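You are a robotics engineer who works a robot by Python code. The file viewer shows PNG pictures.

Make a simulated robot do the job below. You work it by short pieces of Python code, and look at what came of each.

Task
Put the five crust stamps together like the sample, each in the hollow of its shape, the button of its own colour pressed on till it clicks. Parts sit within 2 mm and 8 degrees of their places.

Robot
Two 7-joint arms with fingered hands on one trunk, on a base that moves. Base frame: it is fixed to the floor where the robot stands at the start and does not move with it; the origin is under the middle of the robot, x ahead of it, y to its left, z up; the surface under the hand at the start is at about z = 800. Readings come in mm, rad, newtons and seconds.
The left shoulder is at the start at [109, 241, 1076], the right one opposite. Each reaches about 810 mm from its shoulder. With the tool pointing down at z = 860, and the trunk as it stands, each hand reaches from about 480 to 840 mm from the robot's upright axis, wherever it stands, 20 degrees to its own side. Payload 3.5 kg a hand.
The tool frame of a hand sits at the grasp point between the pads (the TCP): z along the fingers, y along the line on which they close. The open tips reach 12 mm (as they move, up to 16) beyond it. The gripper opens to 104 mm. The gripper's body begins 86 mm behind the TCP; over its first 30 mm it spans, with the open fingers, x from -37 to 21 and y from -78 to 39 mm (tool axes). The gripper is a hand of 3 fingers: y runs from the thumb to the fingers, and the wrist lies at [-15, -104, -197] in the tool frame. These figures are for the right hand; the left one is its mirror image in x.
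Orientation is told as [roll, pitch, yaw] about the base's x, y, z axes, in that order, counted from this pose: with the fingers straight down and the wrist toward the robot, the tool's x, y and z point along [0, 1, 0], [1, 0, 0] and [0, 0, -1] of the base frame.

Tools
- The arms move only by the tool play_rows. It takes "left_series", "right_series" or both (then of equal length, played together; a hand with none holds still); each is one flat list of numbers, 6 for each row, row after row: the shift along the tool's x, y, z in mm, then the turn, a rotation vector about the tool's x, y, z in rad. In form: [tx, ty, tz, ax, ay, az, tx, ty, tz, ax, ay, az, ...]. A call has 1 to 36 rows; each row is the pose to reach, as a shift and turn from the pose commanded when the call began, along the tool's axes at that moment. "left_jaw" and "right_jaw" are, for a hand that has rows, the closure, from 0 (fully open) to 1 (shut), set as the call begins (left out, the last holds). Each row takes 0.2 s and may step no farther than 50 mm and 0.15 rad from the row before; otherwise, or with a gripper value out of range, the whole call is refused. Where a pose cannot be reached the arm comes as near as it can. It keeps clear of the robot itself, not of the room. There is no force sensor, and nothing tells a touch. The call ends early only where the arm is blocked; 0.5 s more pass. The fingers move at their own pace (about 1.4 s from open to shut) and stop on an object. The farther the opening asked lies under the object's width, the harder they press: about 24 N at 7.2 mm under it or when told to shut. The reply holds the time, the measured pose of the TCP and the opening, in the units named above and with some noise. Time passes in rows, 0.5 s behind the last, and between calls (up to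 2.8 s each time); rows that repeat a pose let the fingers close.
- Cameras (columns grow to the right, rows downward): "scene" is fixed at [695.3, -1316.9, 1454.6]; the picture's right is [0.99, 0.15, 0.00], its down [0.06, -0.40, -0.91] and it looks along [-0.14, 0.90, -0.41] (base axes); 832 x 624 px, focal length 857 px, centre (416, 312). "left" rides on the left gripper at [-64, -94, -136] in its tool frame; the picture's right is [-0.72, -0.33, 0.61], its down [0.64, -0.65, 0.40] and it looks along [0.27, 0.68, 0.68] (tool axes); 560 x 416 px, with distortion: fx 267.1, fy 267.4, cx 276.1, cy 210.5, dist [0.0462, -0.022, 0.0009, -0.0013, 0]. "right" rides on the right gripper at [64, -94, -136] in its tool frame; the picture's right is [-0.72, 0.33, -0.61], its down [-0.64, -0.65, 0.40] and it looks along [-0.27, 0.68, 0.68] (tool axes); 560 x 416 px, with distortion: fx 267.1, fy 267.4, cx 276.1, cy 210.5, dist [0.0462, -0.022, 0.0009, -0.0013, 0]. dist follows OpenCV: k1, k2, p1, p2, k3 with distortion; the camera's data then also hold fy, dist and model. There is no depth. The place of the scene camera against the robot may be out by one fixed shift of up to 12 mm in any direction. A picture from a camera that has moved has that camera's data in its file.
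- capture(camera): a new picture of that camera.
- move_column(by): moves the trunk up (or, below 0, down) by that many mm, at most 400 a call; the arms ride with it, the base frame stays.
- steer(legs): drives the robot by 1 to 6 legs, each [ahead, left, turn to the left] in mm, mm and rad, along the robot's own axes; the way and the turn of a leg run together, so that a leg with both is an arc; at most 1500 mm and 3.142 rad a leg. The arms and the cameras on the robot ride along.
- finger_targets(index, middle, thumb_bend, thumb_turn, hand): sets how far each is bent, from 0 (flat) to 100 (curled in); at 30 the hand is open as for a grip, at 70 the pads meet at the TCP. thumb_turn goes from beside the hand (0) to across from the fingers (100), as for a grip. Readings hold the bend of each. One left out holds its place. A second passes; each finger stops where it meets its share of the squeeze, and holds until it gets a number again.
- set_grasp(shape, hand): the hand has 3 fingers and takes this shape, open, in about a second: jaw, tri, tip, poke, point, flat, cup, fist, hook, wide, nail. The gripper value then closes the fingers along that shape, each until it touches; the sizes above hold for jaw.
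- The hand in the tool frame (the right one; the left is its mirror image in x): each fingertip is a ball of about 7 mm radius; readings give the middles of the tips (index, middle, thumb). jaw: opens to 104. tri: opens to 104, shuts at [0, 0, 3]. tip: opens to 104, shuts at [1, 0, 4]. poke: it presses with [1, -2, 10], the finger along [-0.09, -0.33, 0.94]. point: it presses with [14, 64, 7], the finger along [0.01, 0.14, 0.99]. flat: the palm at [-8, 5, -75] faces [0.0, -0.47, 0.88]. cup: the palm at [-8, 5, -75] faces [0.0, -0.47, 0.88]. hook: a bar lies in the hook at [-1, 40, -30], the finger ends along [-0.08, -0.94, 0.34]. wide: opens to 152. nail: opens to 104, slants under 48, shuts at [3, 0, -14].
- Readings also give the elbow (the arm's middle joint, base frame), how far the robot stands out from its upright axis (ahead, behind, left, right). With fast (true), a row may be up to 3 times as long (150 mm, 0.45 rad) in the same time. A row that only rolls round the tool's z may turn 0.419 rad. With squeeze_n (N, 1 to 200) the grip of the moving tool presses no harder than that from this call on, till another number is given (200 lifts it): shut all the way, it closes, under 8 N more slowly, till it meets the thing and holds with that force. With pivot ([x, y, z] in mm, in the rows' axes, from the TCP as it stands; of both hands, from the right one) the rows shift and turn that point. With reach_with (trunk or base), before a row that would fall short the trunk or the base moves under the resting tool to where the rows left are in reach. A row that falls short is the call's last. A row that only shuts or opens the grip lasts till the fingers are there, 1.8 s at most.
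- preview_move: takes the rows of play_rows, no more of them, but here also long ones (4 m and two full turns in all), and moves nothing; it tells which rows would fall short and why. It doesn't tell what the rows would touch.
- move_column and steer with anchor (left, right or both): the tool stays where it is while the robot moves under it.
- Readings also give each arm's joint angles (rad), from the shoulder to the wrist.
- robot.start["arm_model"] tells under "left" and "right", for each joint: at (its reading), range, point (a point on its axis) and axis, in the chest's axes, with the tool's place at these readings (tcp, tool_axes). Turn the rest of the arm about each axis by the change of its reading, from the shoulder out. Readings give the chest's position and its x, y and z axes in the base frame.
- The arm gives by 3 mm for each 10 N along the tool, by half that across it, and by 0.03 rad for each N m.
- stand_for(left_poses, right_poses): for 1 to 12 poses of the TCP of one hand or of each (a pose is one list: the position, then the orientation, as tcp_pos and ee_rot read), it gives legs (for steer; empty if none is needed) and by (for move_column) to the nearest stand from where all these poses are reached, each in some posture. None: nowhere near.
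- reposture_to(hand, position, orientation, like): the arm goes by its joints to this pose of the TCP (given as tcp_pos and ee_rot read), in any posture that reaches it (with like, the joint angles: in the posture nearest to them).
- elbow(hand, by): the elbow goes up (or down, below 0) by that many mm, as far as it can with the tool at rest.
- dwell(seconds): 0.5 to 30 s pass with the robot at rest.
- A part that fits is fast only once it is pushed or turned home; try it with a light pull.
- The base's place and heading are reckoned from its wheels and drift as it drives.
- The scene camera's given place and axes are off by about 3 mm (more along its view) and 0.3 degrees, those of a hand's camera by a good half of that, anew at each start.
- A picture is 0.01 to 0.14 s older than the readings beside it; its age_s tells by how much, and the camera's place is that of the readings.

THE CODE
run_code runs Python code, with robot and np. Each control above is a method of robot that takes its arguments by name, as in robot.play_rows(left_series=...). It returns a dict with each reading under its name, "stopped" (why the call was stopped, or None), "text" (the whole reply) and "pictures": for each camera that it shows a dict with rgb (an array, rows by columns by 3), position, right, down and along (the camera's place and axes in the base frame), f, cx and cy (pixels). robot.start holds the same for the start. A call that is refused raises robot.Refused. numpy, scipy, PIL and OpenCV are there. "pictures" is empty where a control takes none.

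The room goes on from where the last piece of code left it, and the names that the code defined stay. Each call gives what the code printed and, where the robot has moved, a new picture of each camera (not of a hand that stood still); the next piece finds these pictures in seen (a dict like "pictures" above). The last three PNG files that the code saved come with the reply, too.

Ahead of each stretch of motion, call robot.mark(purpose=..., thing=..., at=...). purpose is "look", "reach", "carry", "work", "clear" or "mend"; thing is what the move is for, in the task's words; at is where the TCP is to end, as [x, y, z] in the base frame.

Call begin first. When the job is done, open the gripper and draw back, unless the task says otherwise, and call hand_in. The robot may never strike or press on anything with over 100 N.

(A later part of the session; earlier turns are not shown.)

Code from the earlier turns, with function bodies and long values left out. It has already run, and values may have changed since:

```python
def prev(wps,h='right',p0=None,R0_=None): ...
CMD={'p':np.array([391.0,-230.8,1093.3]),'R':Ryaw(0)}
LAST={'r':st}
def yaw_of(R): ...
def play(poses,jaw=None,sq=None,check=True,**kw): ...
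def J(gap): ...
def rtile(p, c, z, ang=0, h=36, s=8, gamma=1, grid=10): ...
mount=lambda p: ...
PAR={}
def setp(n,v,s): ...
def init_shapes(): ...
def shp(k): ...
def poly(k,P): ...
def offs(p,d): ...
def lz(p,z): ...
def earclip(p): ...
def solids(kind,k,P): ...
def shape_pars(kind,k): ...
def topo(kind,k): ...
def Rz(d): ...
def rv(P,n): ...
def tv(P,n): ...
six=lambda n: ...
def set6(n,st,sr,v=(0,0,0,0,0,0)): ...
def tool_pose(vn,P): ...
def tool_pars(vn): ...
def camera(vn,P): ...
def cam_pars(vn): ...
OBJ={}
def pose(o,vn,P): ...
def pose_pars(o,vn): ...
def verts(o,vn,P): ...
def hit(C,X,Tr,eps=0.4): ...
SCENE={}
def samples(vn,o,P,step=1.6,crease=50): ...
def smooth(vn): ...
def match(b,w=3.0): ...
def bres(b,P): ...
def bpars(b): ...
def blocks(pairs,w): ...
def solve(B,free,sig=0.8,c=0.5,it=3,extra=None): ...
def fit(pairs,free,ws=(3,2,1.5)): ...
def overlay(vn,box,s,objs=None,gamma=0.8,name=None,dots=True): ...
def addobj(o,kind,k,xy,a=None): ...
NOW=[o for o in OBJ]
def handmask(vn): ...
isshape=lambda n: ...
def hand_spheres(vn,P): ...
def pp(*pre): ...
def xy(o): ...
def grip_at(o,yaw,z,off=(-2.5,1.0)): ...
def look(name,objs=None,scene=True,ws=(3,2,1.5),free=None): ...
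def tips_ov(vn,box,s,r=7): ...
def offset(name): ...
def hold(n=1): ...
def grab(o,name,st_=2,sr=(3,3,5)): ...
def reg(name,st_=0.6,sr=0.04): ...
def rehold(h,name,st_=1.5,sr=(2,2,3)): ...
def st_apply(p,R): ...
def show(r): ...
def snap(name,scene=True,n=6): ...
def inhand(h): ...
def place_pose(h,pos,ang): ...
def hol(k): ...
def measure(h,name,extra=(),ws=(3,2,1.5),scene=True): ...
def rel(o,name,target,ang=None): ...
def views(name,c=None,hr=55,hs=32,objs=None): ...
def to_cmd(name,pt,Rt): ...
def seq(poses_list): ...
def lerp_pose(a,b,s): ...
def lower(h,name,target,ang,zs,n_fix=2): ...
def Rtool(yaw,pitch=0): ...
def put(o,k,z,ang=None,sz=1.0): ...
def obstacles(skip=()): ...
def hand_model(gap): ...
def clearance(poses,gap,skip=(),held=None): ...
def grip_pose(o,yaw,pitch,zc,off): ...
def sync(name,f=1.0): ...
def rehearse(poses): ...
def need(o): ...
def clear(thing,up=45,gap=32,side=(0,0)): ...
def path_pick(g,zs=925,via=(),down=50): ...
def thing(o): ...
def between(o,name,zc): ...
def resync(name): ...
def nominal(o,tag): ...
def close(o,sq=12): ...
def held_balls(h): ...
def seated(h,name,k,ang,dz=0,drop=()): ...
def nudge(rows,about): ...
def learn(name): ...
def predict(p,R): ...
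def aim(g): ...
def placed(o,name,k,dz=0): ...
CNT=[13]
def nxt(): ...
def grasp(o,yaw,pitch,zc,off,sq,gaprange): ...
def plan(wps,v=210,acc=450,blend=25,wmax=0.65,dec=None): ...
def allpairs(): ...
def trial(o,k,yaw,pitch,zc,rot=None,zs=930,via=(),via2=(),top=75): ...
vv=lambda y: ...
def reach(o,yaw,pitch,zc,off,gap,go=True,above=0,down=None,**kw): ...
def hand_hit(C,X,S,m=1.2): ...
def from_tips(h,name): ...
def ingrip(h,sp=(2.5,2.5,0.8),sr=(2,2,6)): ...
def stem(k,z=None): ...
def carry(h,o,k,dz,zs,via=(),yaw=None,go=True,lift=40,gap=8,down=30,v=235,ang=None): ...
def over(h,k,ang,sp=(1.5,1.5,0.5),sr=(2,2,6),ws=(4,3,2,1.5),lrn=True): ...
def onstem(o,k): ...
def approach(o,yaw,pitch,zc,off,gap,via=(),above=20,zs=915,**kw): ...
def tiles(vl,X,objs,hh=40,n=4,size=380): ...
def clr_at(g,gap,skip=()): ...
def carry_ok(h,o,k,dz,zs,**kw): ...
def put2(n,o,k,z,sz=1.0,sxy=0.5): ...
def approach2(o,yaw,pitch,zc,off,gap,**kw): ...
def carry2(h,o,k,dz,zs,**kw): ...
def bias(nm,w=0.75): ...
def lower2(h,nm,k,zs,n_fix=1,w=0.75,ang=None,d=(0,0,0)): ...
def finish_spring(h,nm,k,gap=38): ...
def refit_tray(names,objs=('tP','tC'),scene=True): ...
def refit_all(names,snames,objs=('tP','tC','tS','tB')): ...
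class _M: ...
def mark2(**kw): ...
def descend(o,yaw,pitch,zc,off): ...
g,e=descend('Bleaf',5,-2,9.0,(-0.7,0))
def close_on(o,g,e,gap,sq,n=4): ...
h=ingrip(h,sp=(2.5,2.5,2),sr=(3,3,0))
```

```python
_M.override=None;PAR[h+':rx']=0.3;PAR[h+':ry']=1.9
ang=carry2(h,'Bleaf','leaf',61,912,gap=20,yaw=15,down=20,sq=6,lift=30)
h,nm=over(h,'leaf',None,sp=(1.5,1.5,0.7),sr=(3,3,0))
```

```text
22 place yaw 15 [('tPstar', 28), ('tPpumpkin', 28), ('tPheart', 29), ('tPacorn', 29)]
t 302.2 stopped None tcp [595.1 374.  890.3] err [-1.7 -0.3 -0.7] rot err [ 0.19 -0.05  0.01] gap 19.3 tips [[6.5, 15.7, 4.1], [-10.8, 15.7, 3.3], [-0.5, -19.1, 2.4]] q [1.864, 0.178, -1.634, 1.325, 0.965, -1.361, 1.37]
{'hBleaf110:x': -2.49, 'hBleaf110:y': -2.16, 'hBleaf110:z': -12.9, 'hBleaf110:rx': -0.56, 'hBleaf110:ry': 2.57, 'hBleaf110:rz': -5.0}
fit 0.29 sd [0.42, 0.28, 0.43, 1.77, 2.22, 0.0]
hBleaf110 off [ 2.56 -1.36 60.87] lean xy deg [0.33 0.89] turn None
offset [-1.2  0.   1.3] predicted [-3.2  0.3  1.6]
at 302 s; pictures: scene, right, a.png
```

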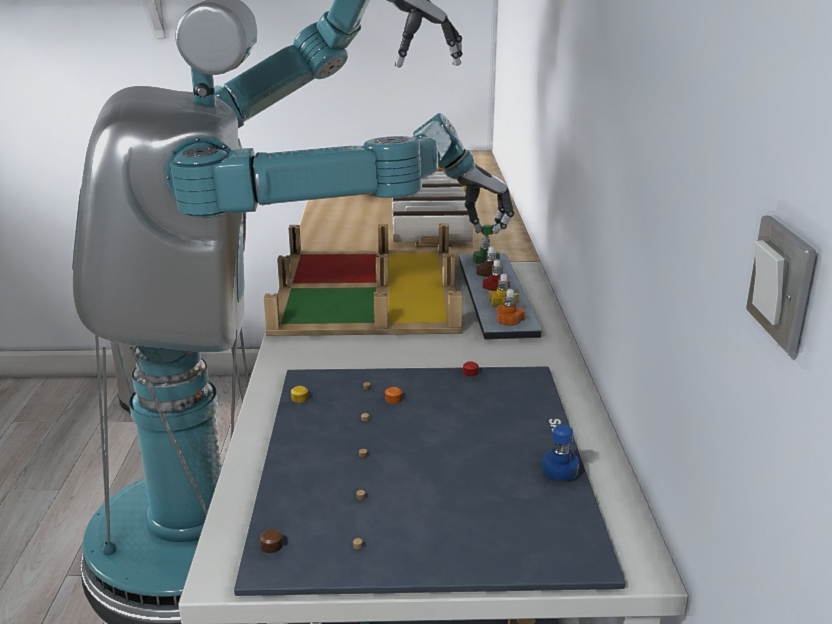

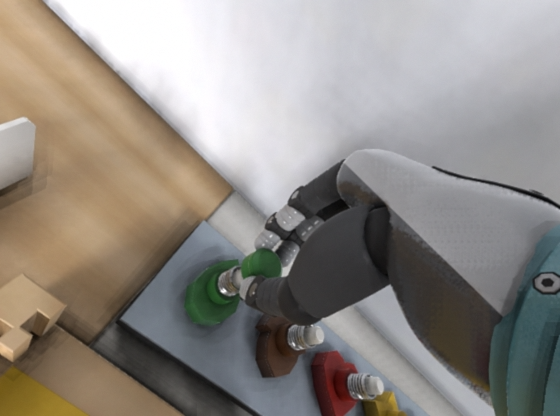

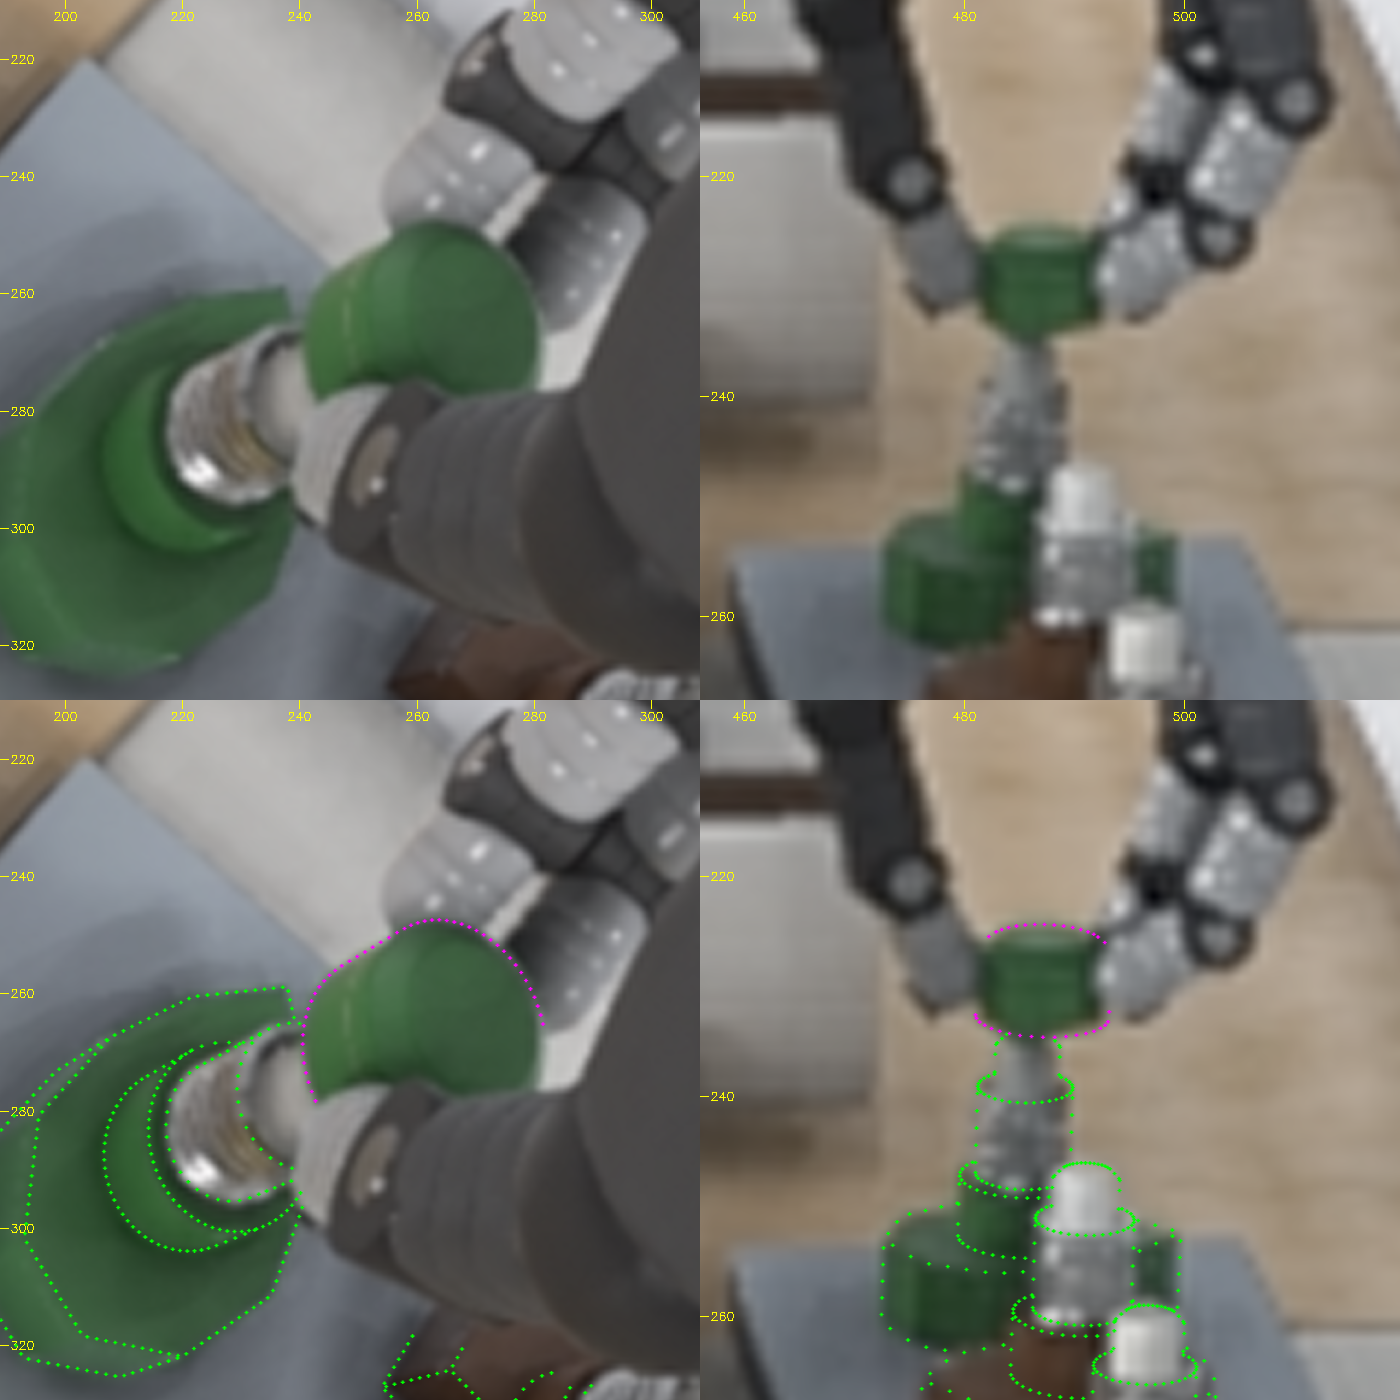

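```python
PAR[h+':rx']=-0.1;PAR[h+':ry']=2.1
r=play(lower2(h,nm,'leaf',[60,59,58],n_fix=2,w=0.5))
h,nm=over(h,'leaf',None,sp=(1.0,1.0,0.7),sr=(2,2,0))
```

```text
t 302.9 stopped None tcp [593.2 374.5 889.5] err [-1.9 -0.9  1.5] rot err [-0.03 -0.02  0.01] gap 19.3 tips [[6.5, 15.7, 4.1], [-10.8, 15.7, 3.3], [-0.5, -19.1, 2.4]] q [1.859, 0.176, -1.634, 1.332, 0.96, -1.363, 1.381]
{'hBleaf111:x': -2.53, 'hBleaf111:y': -2.18, 'hBleaf111:z': -12.79, 'hBleaf111:rx': -0.75, 'hBleaf111:ry': 2.49, 'hBleaf111:rz': -5.0}
fit 0.33 sd [0.37, 0.28, 0.42, 1.5, 1.71, 0.0]
hBleaf111 off [-0.27 -0.46 58.8 ] lean xy deg [0.09 1.04] turn None
offset [-2.3 -0.2  2.1] predicted [-2.9  0.3  1.5]
at 303 s; pictures: scene, a.png
```

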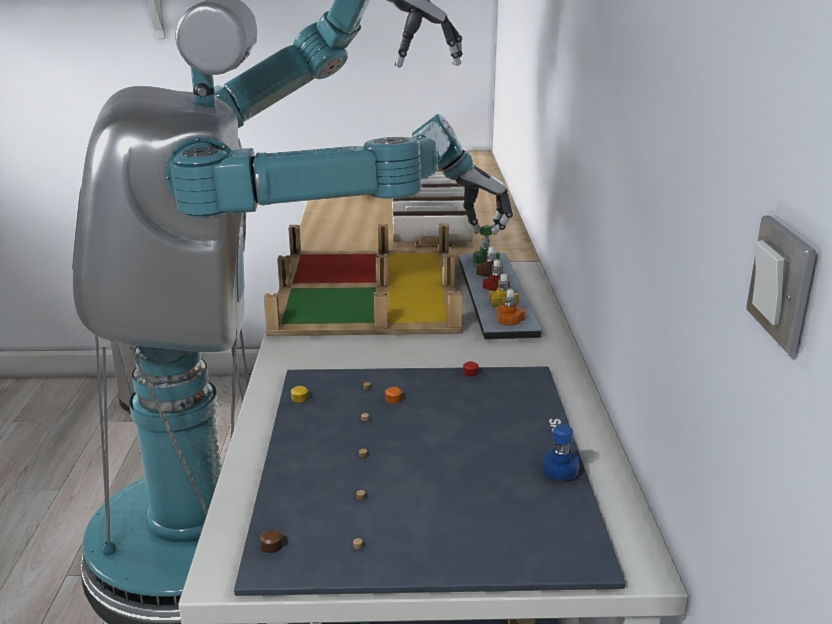

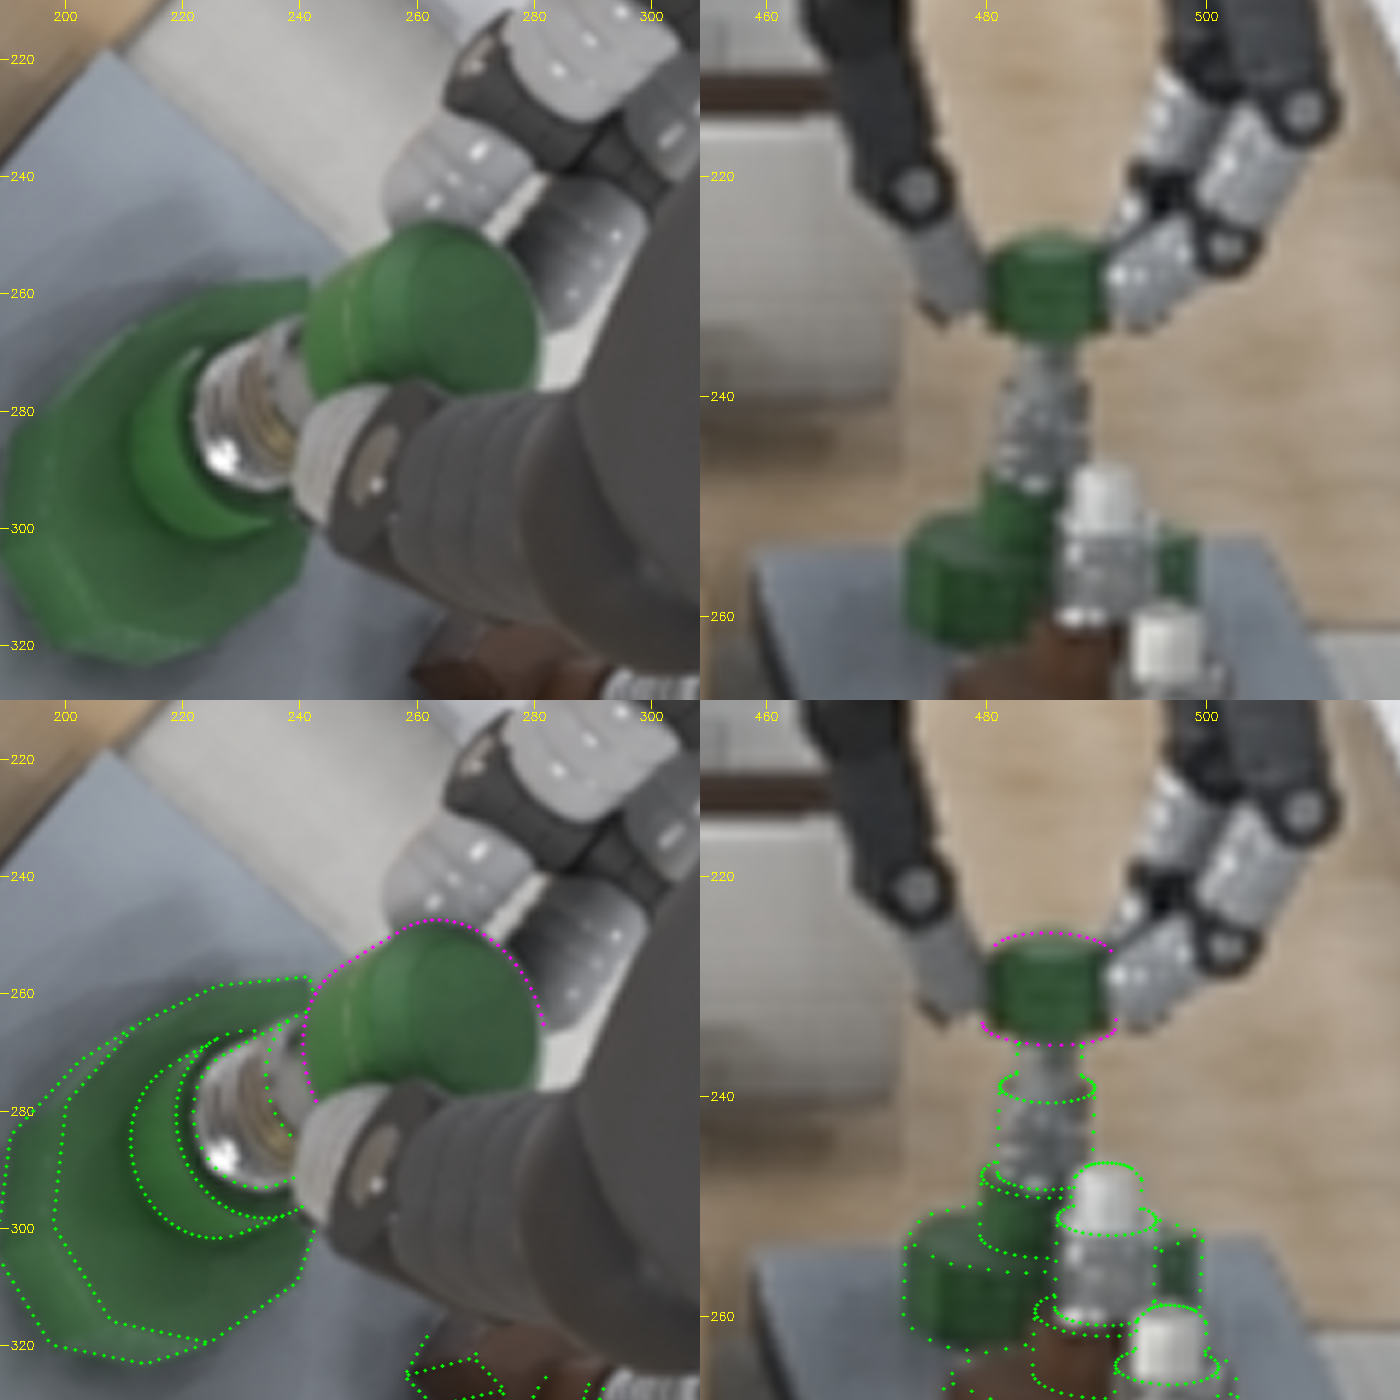

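```python
PAR[h+':rx']=-0.2;PAR[h+':ry']=2.1
r=play(lower2(h,nm,'leaf',[57,55,53,51],n_fix=1,w=0.4))
h,nm=over(h,'leaf',None,sp=(1.0,1.0,2),sr=(3,3,0),lrn=False)
```

```text
t 304.1 stopped None tcp [591.4 376.6 882.3] err [-4.2  1.   1.9] rot err [ 0.03 -0.11  0.03] gap 19.3 tips [[6.5, 15.7, 4.1], [-10.8, 15.7, 3.3], [-0.5, -19.1, 2.4]] q [1.845, 0.175, -1.637, 1.332, 0.946, -1.349, 1.391]
{'hBleaf112:x': -2.63, 'hBleaf112:y': -2.17, 'hBleaf112:z': -12.81, 'hBleaf112:rx': -1.42, 'hBleaf112:ry': 2.64, 'hBleaf112:rz': -5.0}
fit 0.32 sd [0.44, 0.34, 0.51, 1.98, 2.45, 0.0]
hBleaf112 off [-0.54  1.25 51.35] lean xy deg [0.23 1.27] turn None
offset [-2.9  1.2  2.3]
at 304 s; pictures: scene, right, a.png
```

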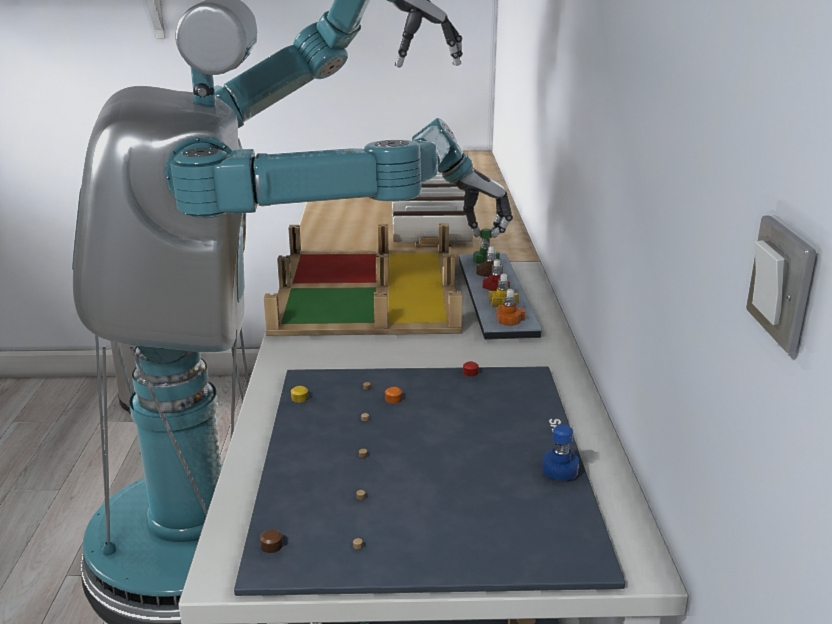

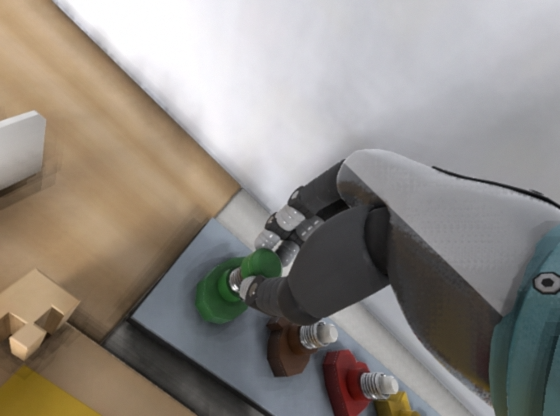

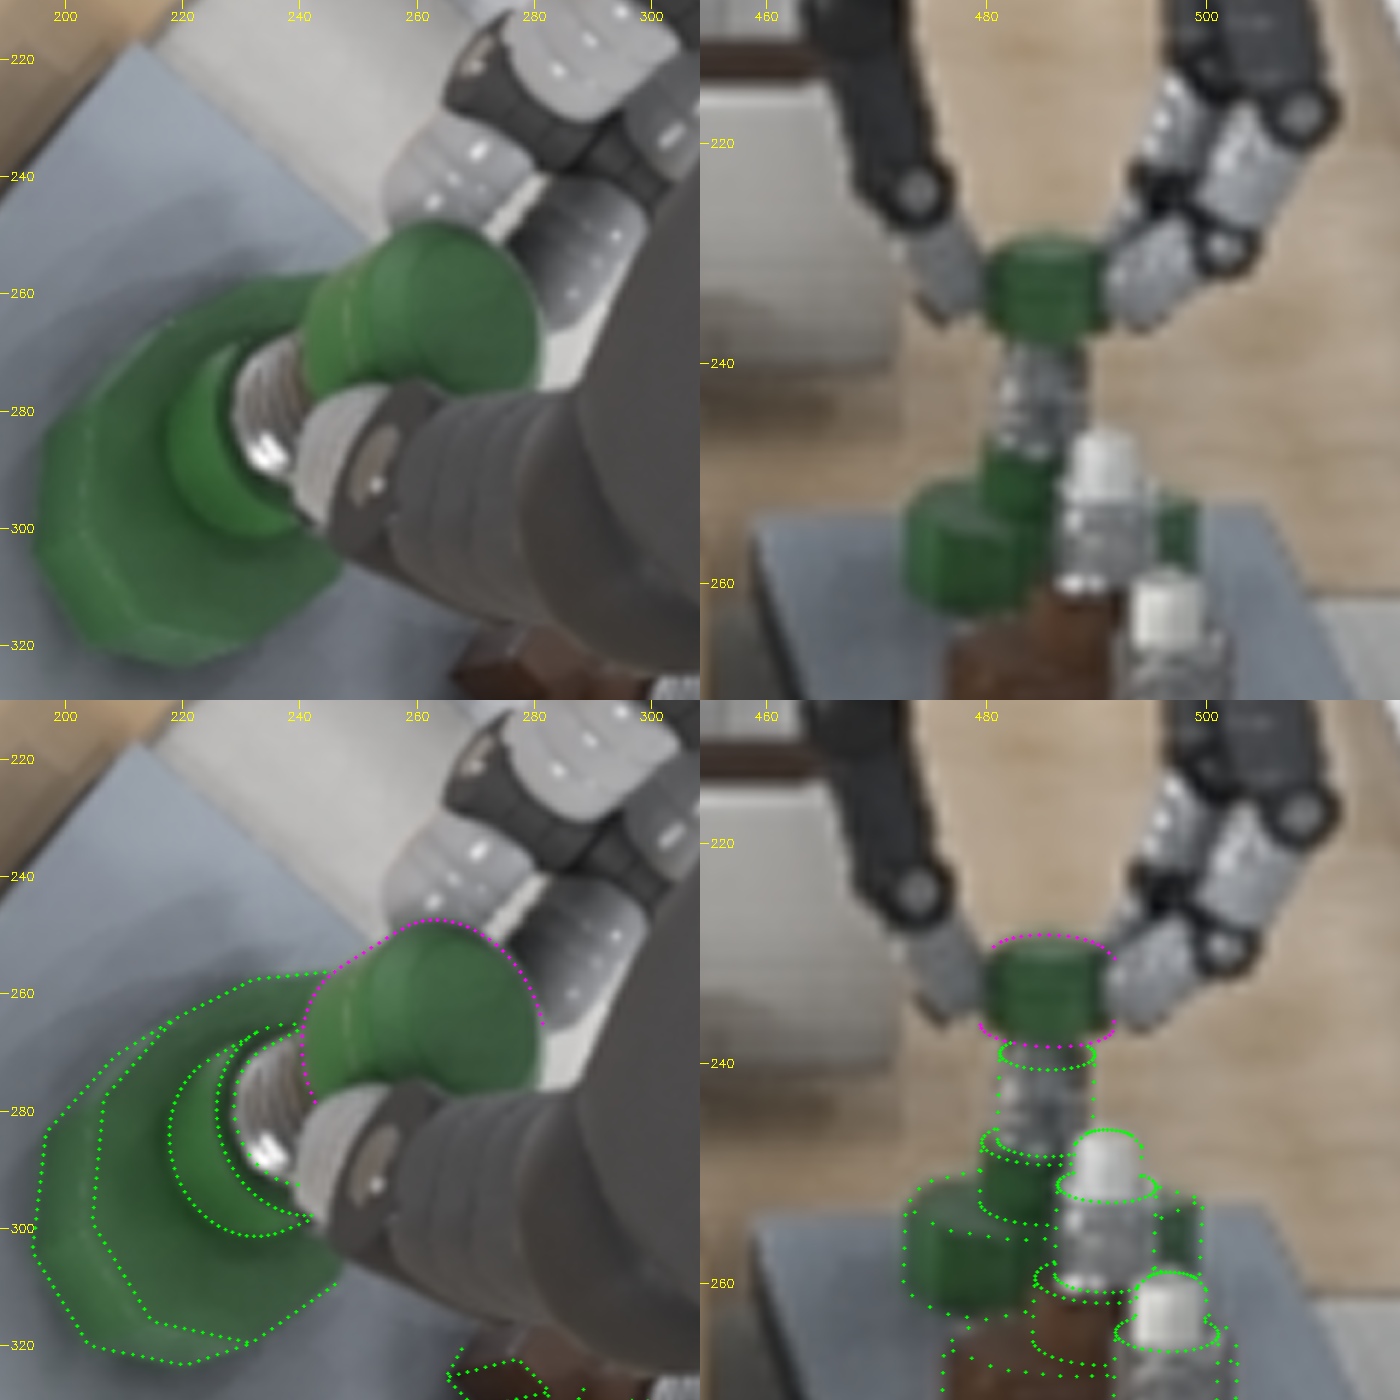

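```python
PAR[h+':rx']=-0.4;PAR[h+':ry']=2.1
robot.mark(purpose='work',thing='leaf button',at=(CMD['p']-[0,0,4]).round(1).tolist())
r=play(lower2(h,nm,'leaf',[49.5,48,46.5,44.5],n_fix=1,w=0.4),sq=12)
h,nm=over(h,'leaf',None,sp=(1.0,1.0,2.5),sr=(3,3,0),lrn=False)
```

```text
t 305.4 stopped None tcp [593.2 374.8 876. ] err [-2.9  0.   2.2] rot err [-0.12 -0.14  0.2 ] gap 17.2 tips [[6.2, 15.8, 5.1], [-11.6, 14.8, 3.2], [-0.5, -19.1, 2.4]] q [1.833, 0.182, -1.641, 1.337, 0.934, -1.342, 1.396]
{'hBleaf113:x': -2.73, 'hBleaf113:y': -1.84, 'hBleaf113:z': -11.67, 'hBleaf113:rx': -0.56, 'hBleaf113:ry': 1.76, 'hBleaf113:rz': -5.0}
fit 0.35 sd [0.46, 0.36, 0.51, 2.09, 2.43, 0.0]
hBleaf113 off [ 0.07 -0.17 46.85] lean xy deg [-0.49  0.03] turn None
offset [-2.6  0.4  3.2]
at 305 s; pictures: scene, right, a.png
```

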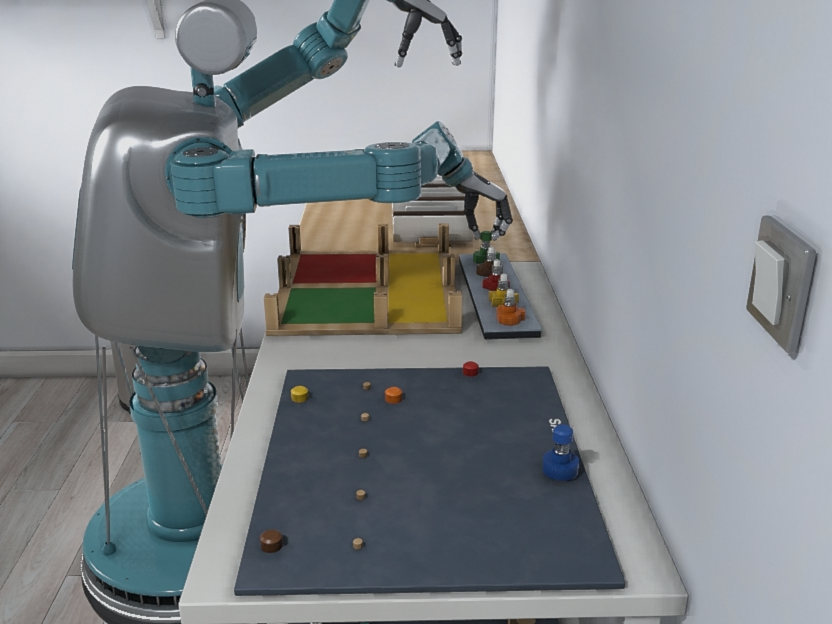

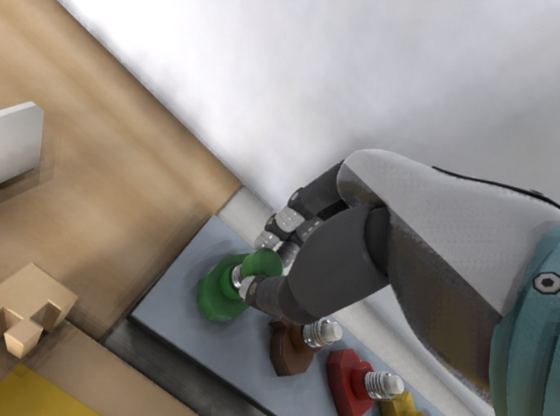

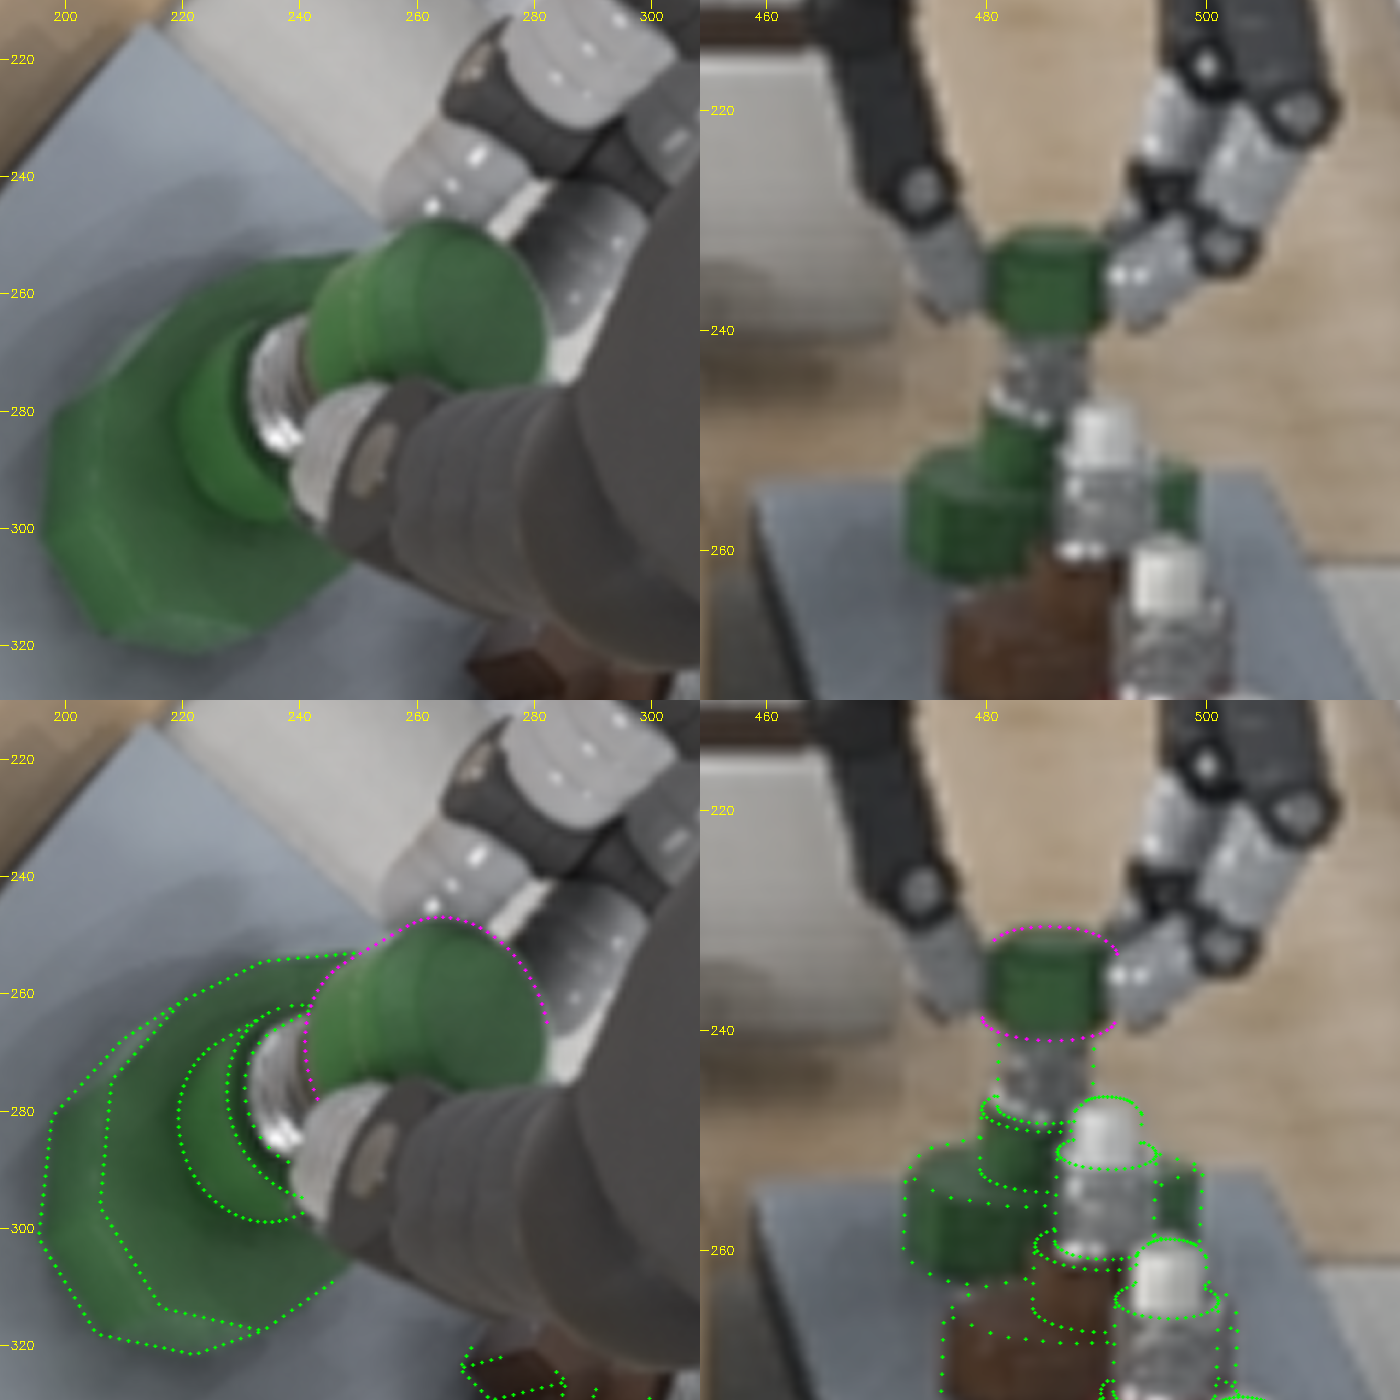

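```python
p0=CMD['p'].copy()
r=play([(p0-[0,0,z],CMD['R']) for z in (0.5,2,4,6)],jaw=J(12.5),sq=20)
h,nm=over(h,'leaf',None,sp=(1.0,1.0,3),sr=(3,3,0),lrn=False,ws=(5,4,3,2,1.5))
```

```text
t 306.8 stopped None tcp [592.5 376.  874.1] err [-3.6  1.2  6.3] rot err [ 0.23 -0.34 -0.02] gap 16.8 tips [[7.2, 13.5, 3.6], [-11.2, 13.4, 2.7], [0.5, -17.0, 3.0]] q [1.827, 0.18, -1.641, 1.333, 0.925, -1.337, 1.4]
{'hBleaf114:x': -2.49, 'hBleaf114:y': -1.85, 'hBleaf114:z': -9.67, 'hBleaf114:rx': -0.98, 'hBleaf114:ry': 2.17, 'hBleaf114:rz': -5.0}
fit 0.35 sd [0.46, 0.36, 0.5, 1.98, 2.38, 0.0]
hBleaf114 off [ 0.25  0.56 46.91] lean xy deg [-0.39  0.41] turn None
offset [-2.6  1.   7.3]
at 307 s; pictures: scene, a.png
```

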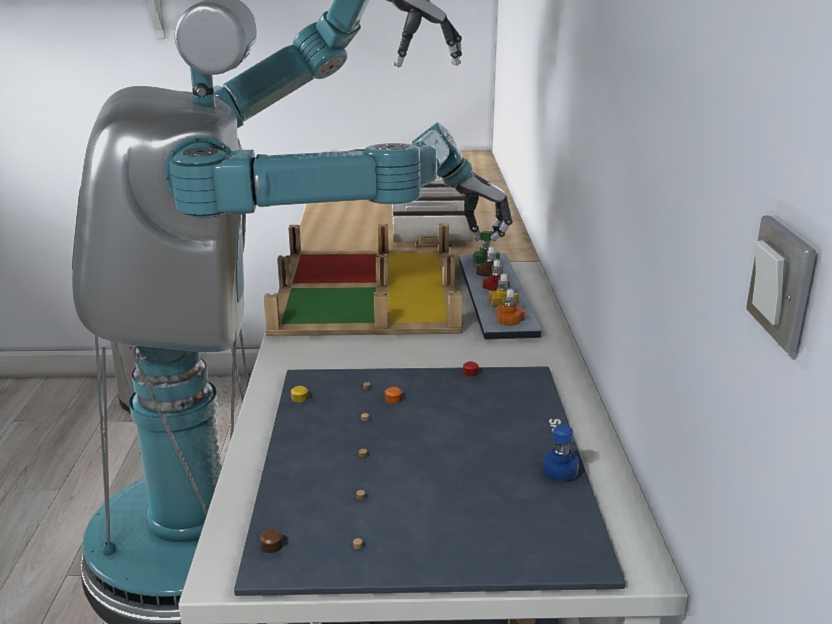

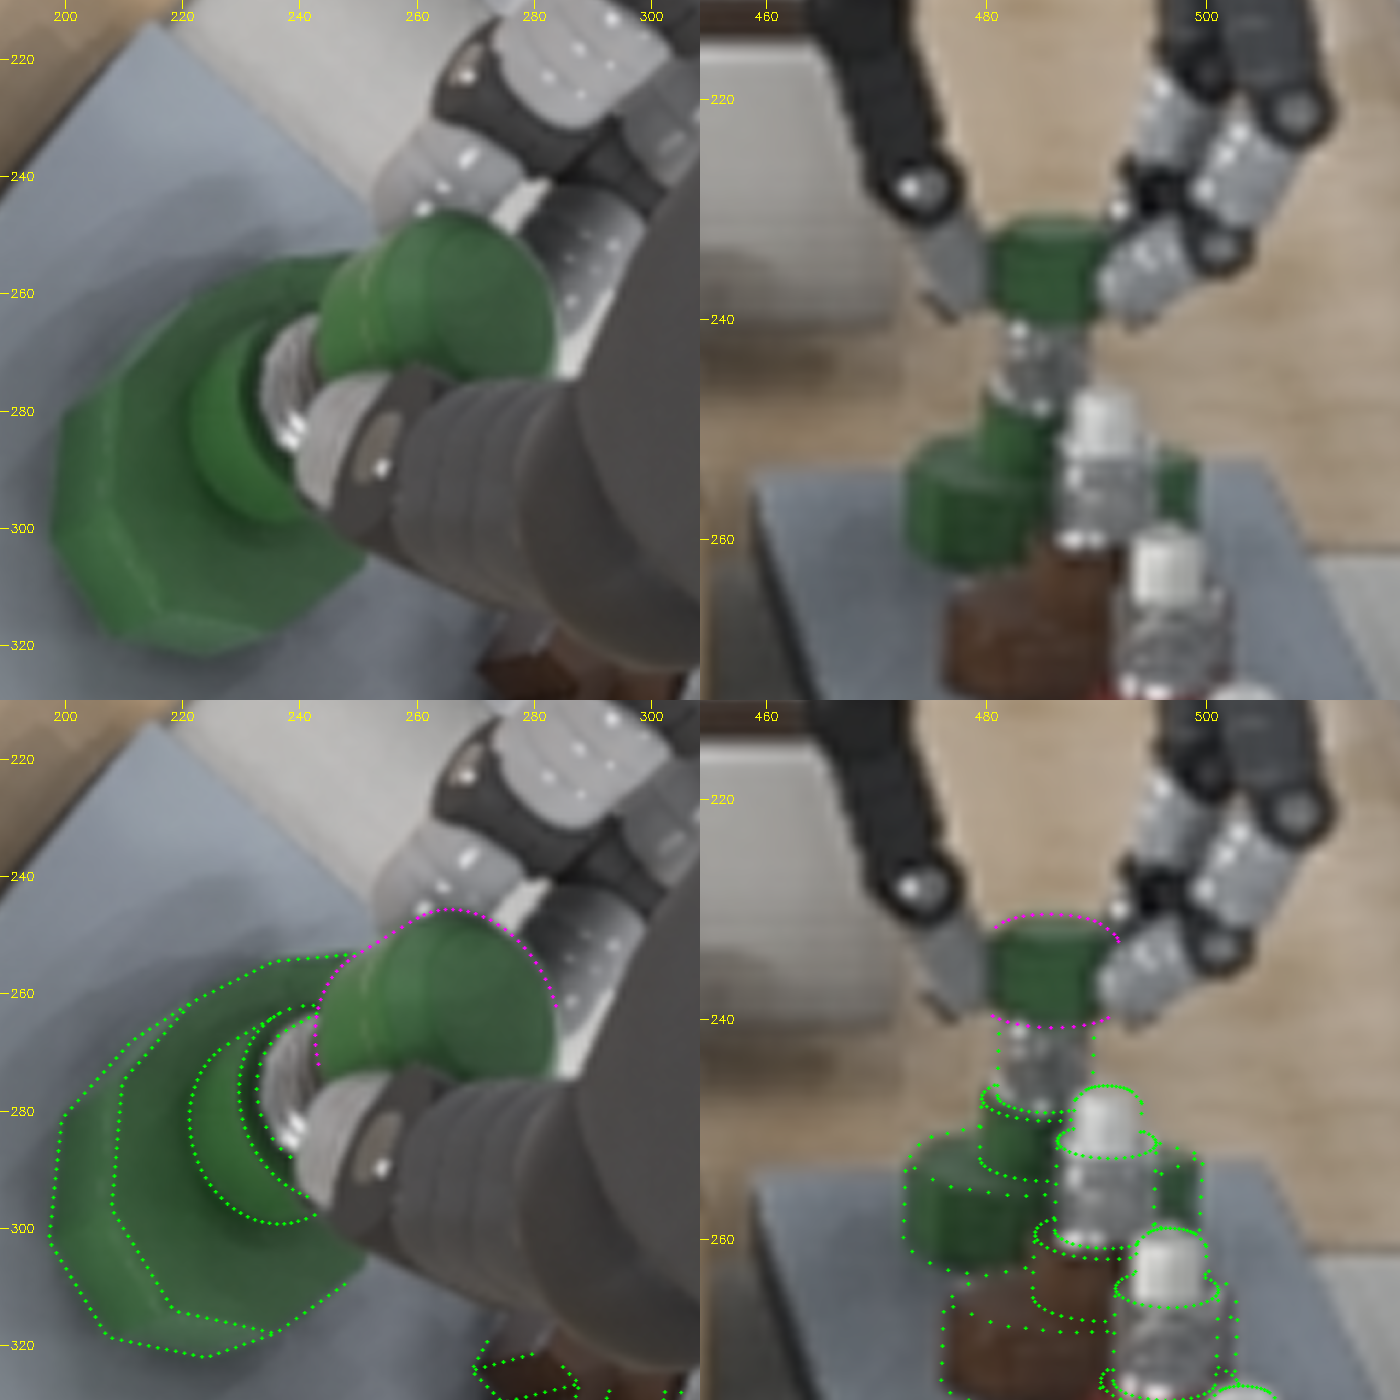

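```python
p0=CMD['p'].copy();seat_cmd=p0+[0,0,5.6]
r=play([(seat_cmd+[0,0,z],CMD['R']) for z in (-1.5,2,6,9.5,11.5)],jaw=J(16),sq=8)
def lifted(h,k):
    name=nxt();snap(name);reg(name)
    mine=[t+k for t in ('tP','tC','tS')];c='uC'+k+name
    OBJ[c]=OBJ['tC'+k];set6(c+':',(1,1,4),(1.5,1.5,3),[PAR[n] for n in six('tC'+k+':')])
    for cam_ in 'RS': SCENE[cam_+name]=[o for o in SCENE[cam_+name] if o not in mine]
    fit([('R'+name,o) for o in SCENE['R'+name]],lambda n:n.startswith('v'+name+':'),(3,2))
    h=rehold(h,name,(1,1,2),(3,3,0))
    for cam_ in 'RS': SCENE[cam_+name].append(c)
    pairs=[('R'+name,o) for o in SCENE['R'+name]]+[('S'+name,h),('S'+name,c)]
    r,B=fit(pairs,lambda n:n.startswith((h+':',c+':','v'+name+':')),(5,4,3,2,1.5));print(r)
    rel(h,name,stem(k));rel(c,name,stem(k),PAR['tray:a']);print('offset',offset(name)[0].round(1))
    views(name,tool_pose('R'+name,PAR)[0]+[0,0,-35],hr=60);return h,name,c
h,nm,c=lifted(h,'leaf')
```

```text
t 308.3 stopped None tcp [593.  373.5 885.7] err [-3.1 -1.3  0.8] rot err [0.13 0.23 0.04] gap 17.2 tips [[6.6, 14.2, 3.9], [-10.1, 13.8, 3.3], [1.7, -18.8, 2.7]] q [1.859, 0.183, -1.644, 1.342, 0.963, -1.347, 1.395]
0.39
hBleaf115 off [-1.16  0.18 56.75] lean xy deg [0.05 0.06] turn None
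uCleaf115 off [-0.4   0.    2.37] lean xy deg [ 0.03 -0.89] turn 3.39
offset [-3.6  0.4  1.4]
at 308 s; pictures: scene, right, a.png
```

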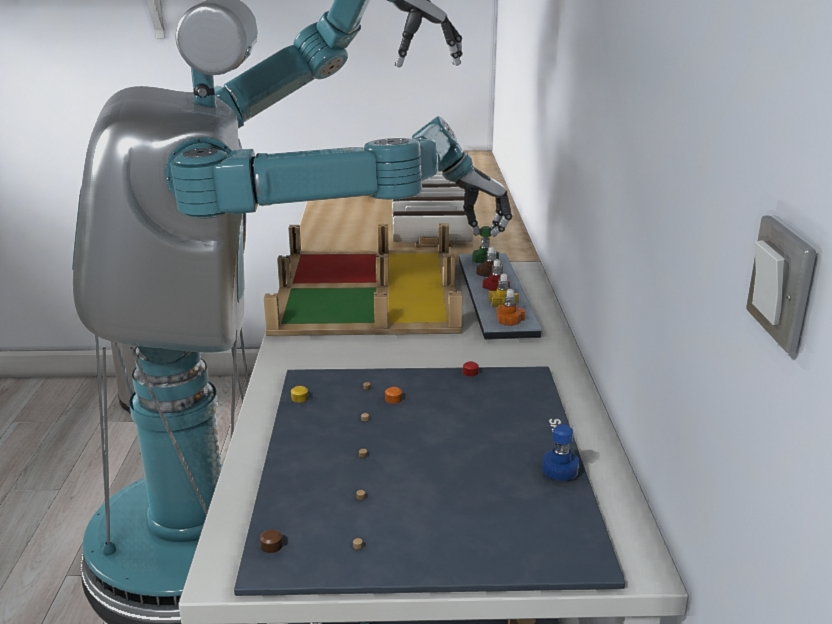

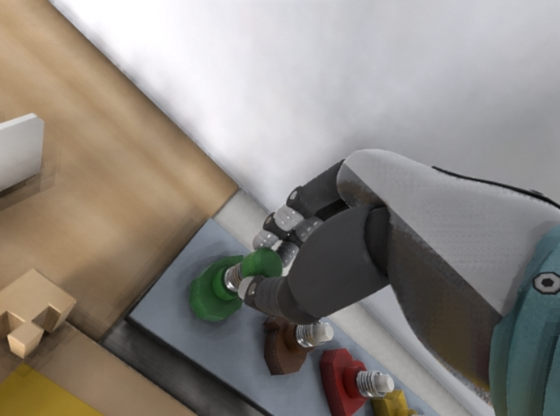

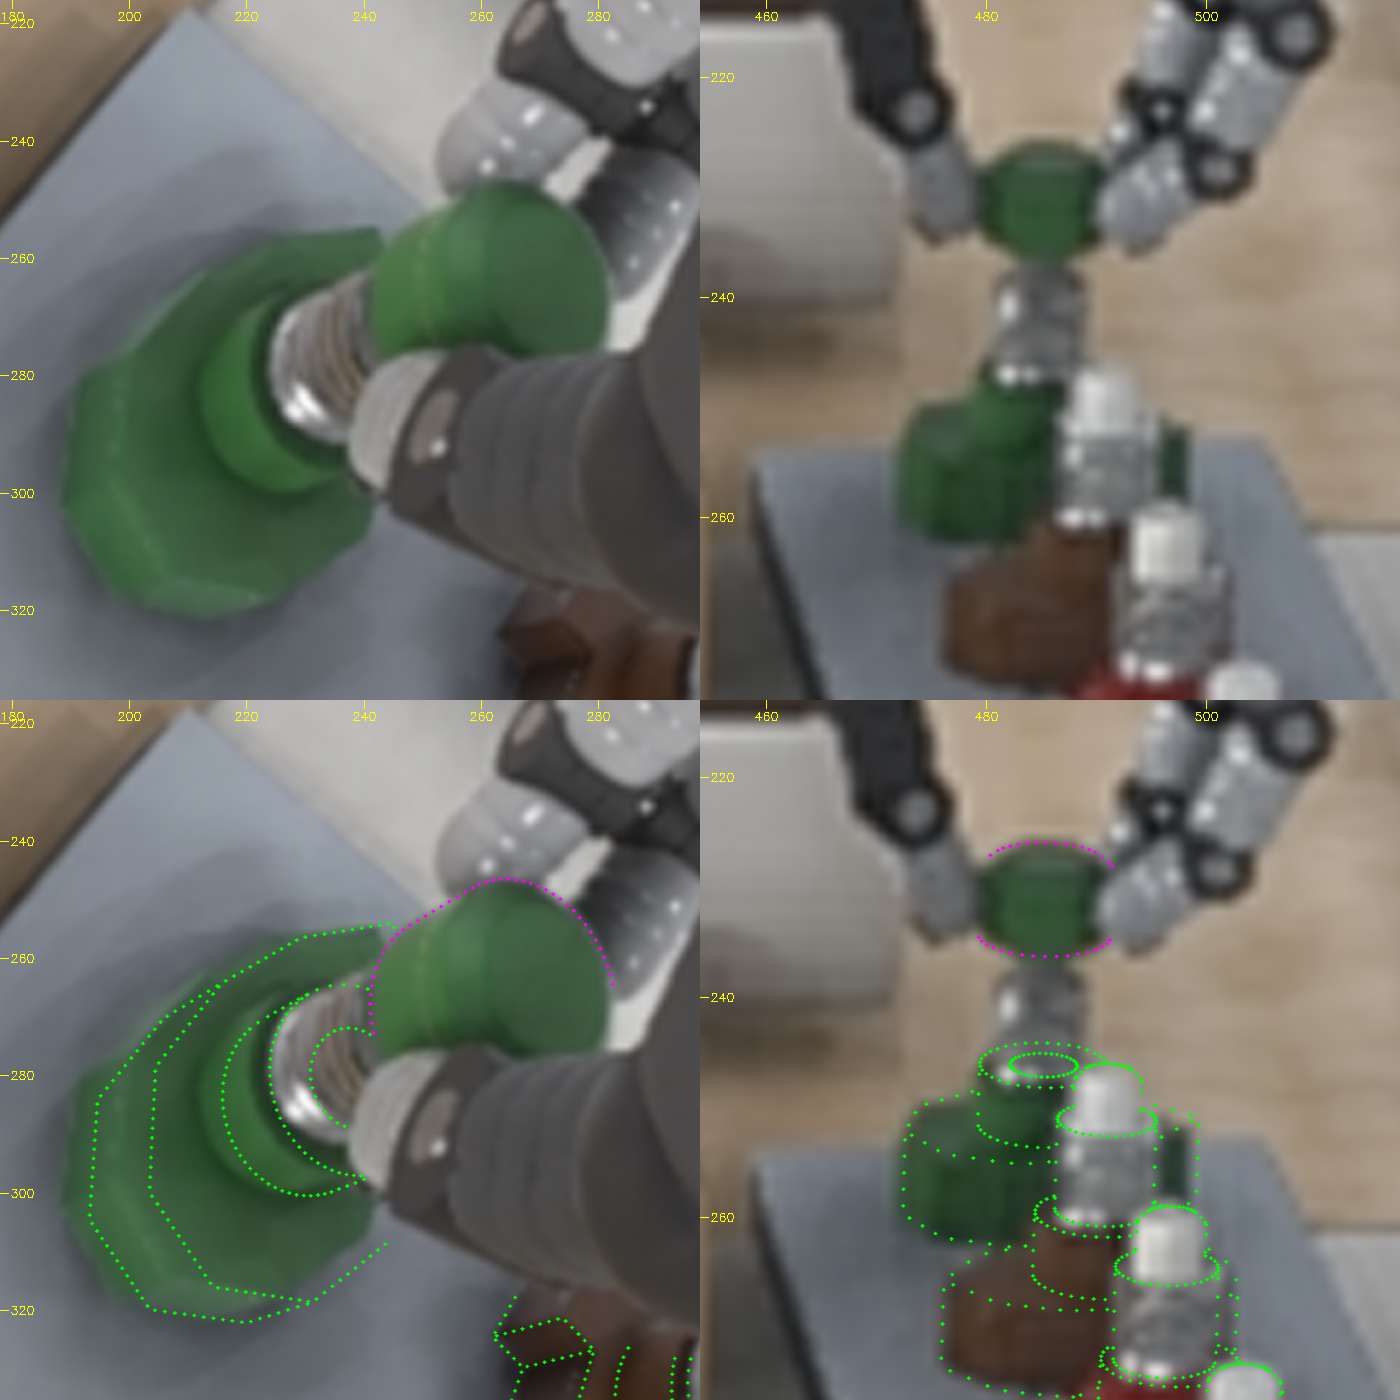

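```python
def multi(c,name,starts,ws=(4,3,2,1.5),sig=((3,3,3),(4,4,8))):
    best=[];base=[PAR[n] for n in six('tC'+c[2:].rstrip('0123456789')+':')]
    for s in starts:
        set6(c+':',*sig,np.array(base)+s)
        r,B=fit([('R'+name,c),('S'+name,c)],lambda n:n.startswith(c+':'),ws)
        best.append((r,[PAR[n] for n in six(c+':')]))
    best.sort(key=lambda a:a[0])
    for r,v in best[:5]: print(r,(np.array(v)-base).round(2))
    set6(c+':',*sig,best[0][1])
multi(c,nm,[(dx,dy,2,0,0,a) for dx in (-3,-1.5) for dy in (0,2) for a in (-4,0,4)])
rel(c,nm,stem('leaf'),PAR['tray:a']);rel(h,nm,stem('leaf'))
views(nm,tool_pose('R'+nm,PAR)[0]+[0,0,-45],hr=50,hs=24)
```

```text
0.52 [-1.78  2.46  0.62  0.57 -2.8   1.2 ]
0.52 [-1.79  2.47  0.62  0.63 -2.78  1.27]
0.52 [-1.8   2.5   0.65  0.73 -2.77  1.33]
0.53 [-2.29  3.74  1.44  6.85  4.49  0.94]
0.54 [-1.8   3.41  0.54  7.22 -0.44  3.2 ]
uCleaf115 off [-1.77  2.2   0.47] lean xy deg [-2.71 -0.48] turn 1.4
hBleaf115 off [-1.16  0.18 56.75] lean xy deg [0.05 0.06] turn None
at 308 s; pictures: a.png
```

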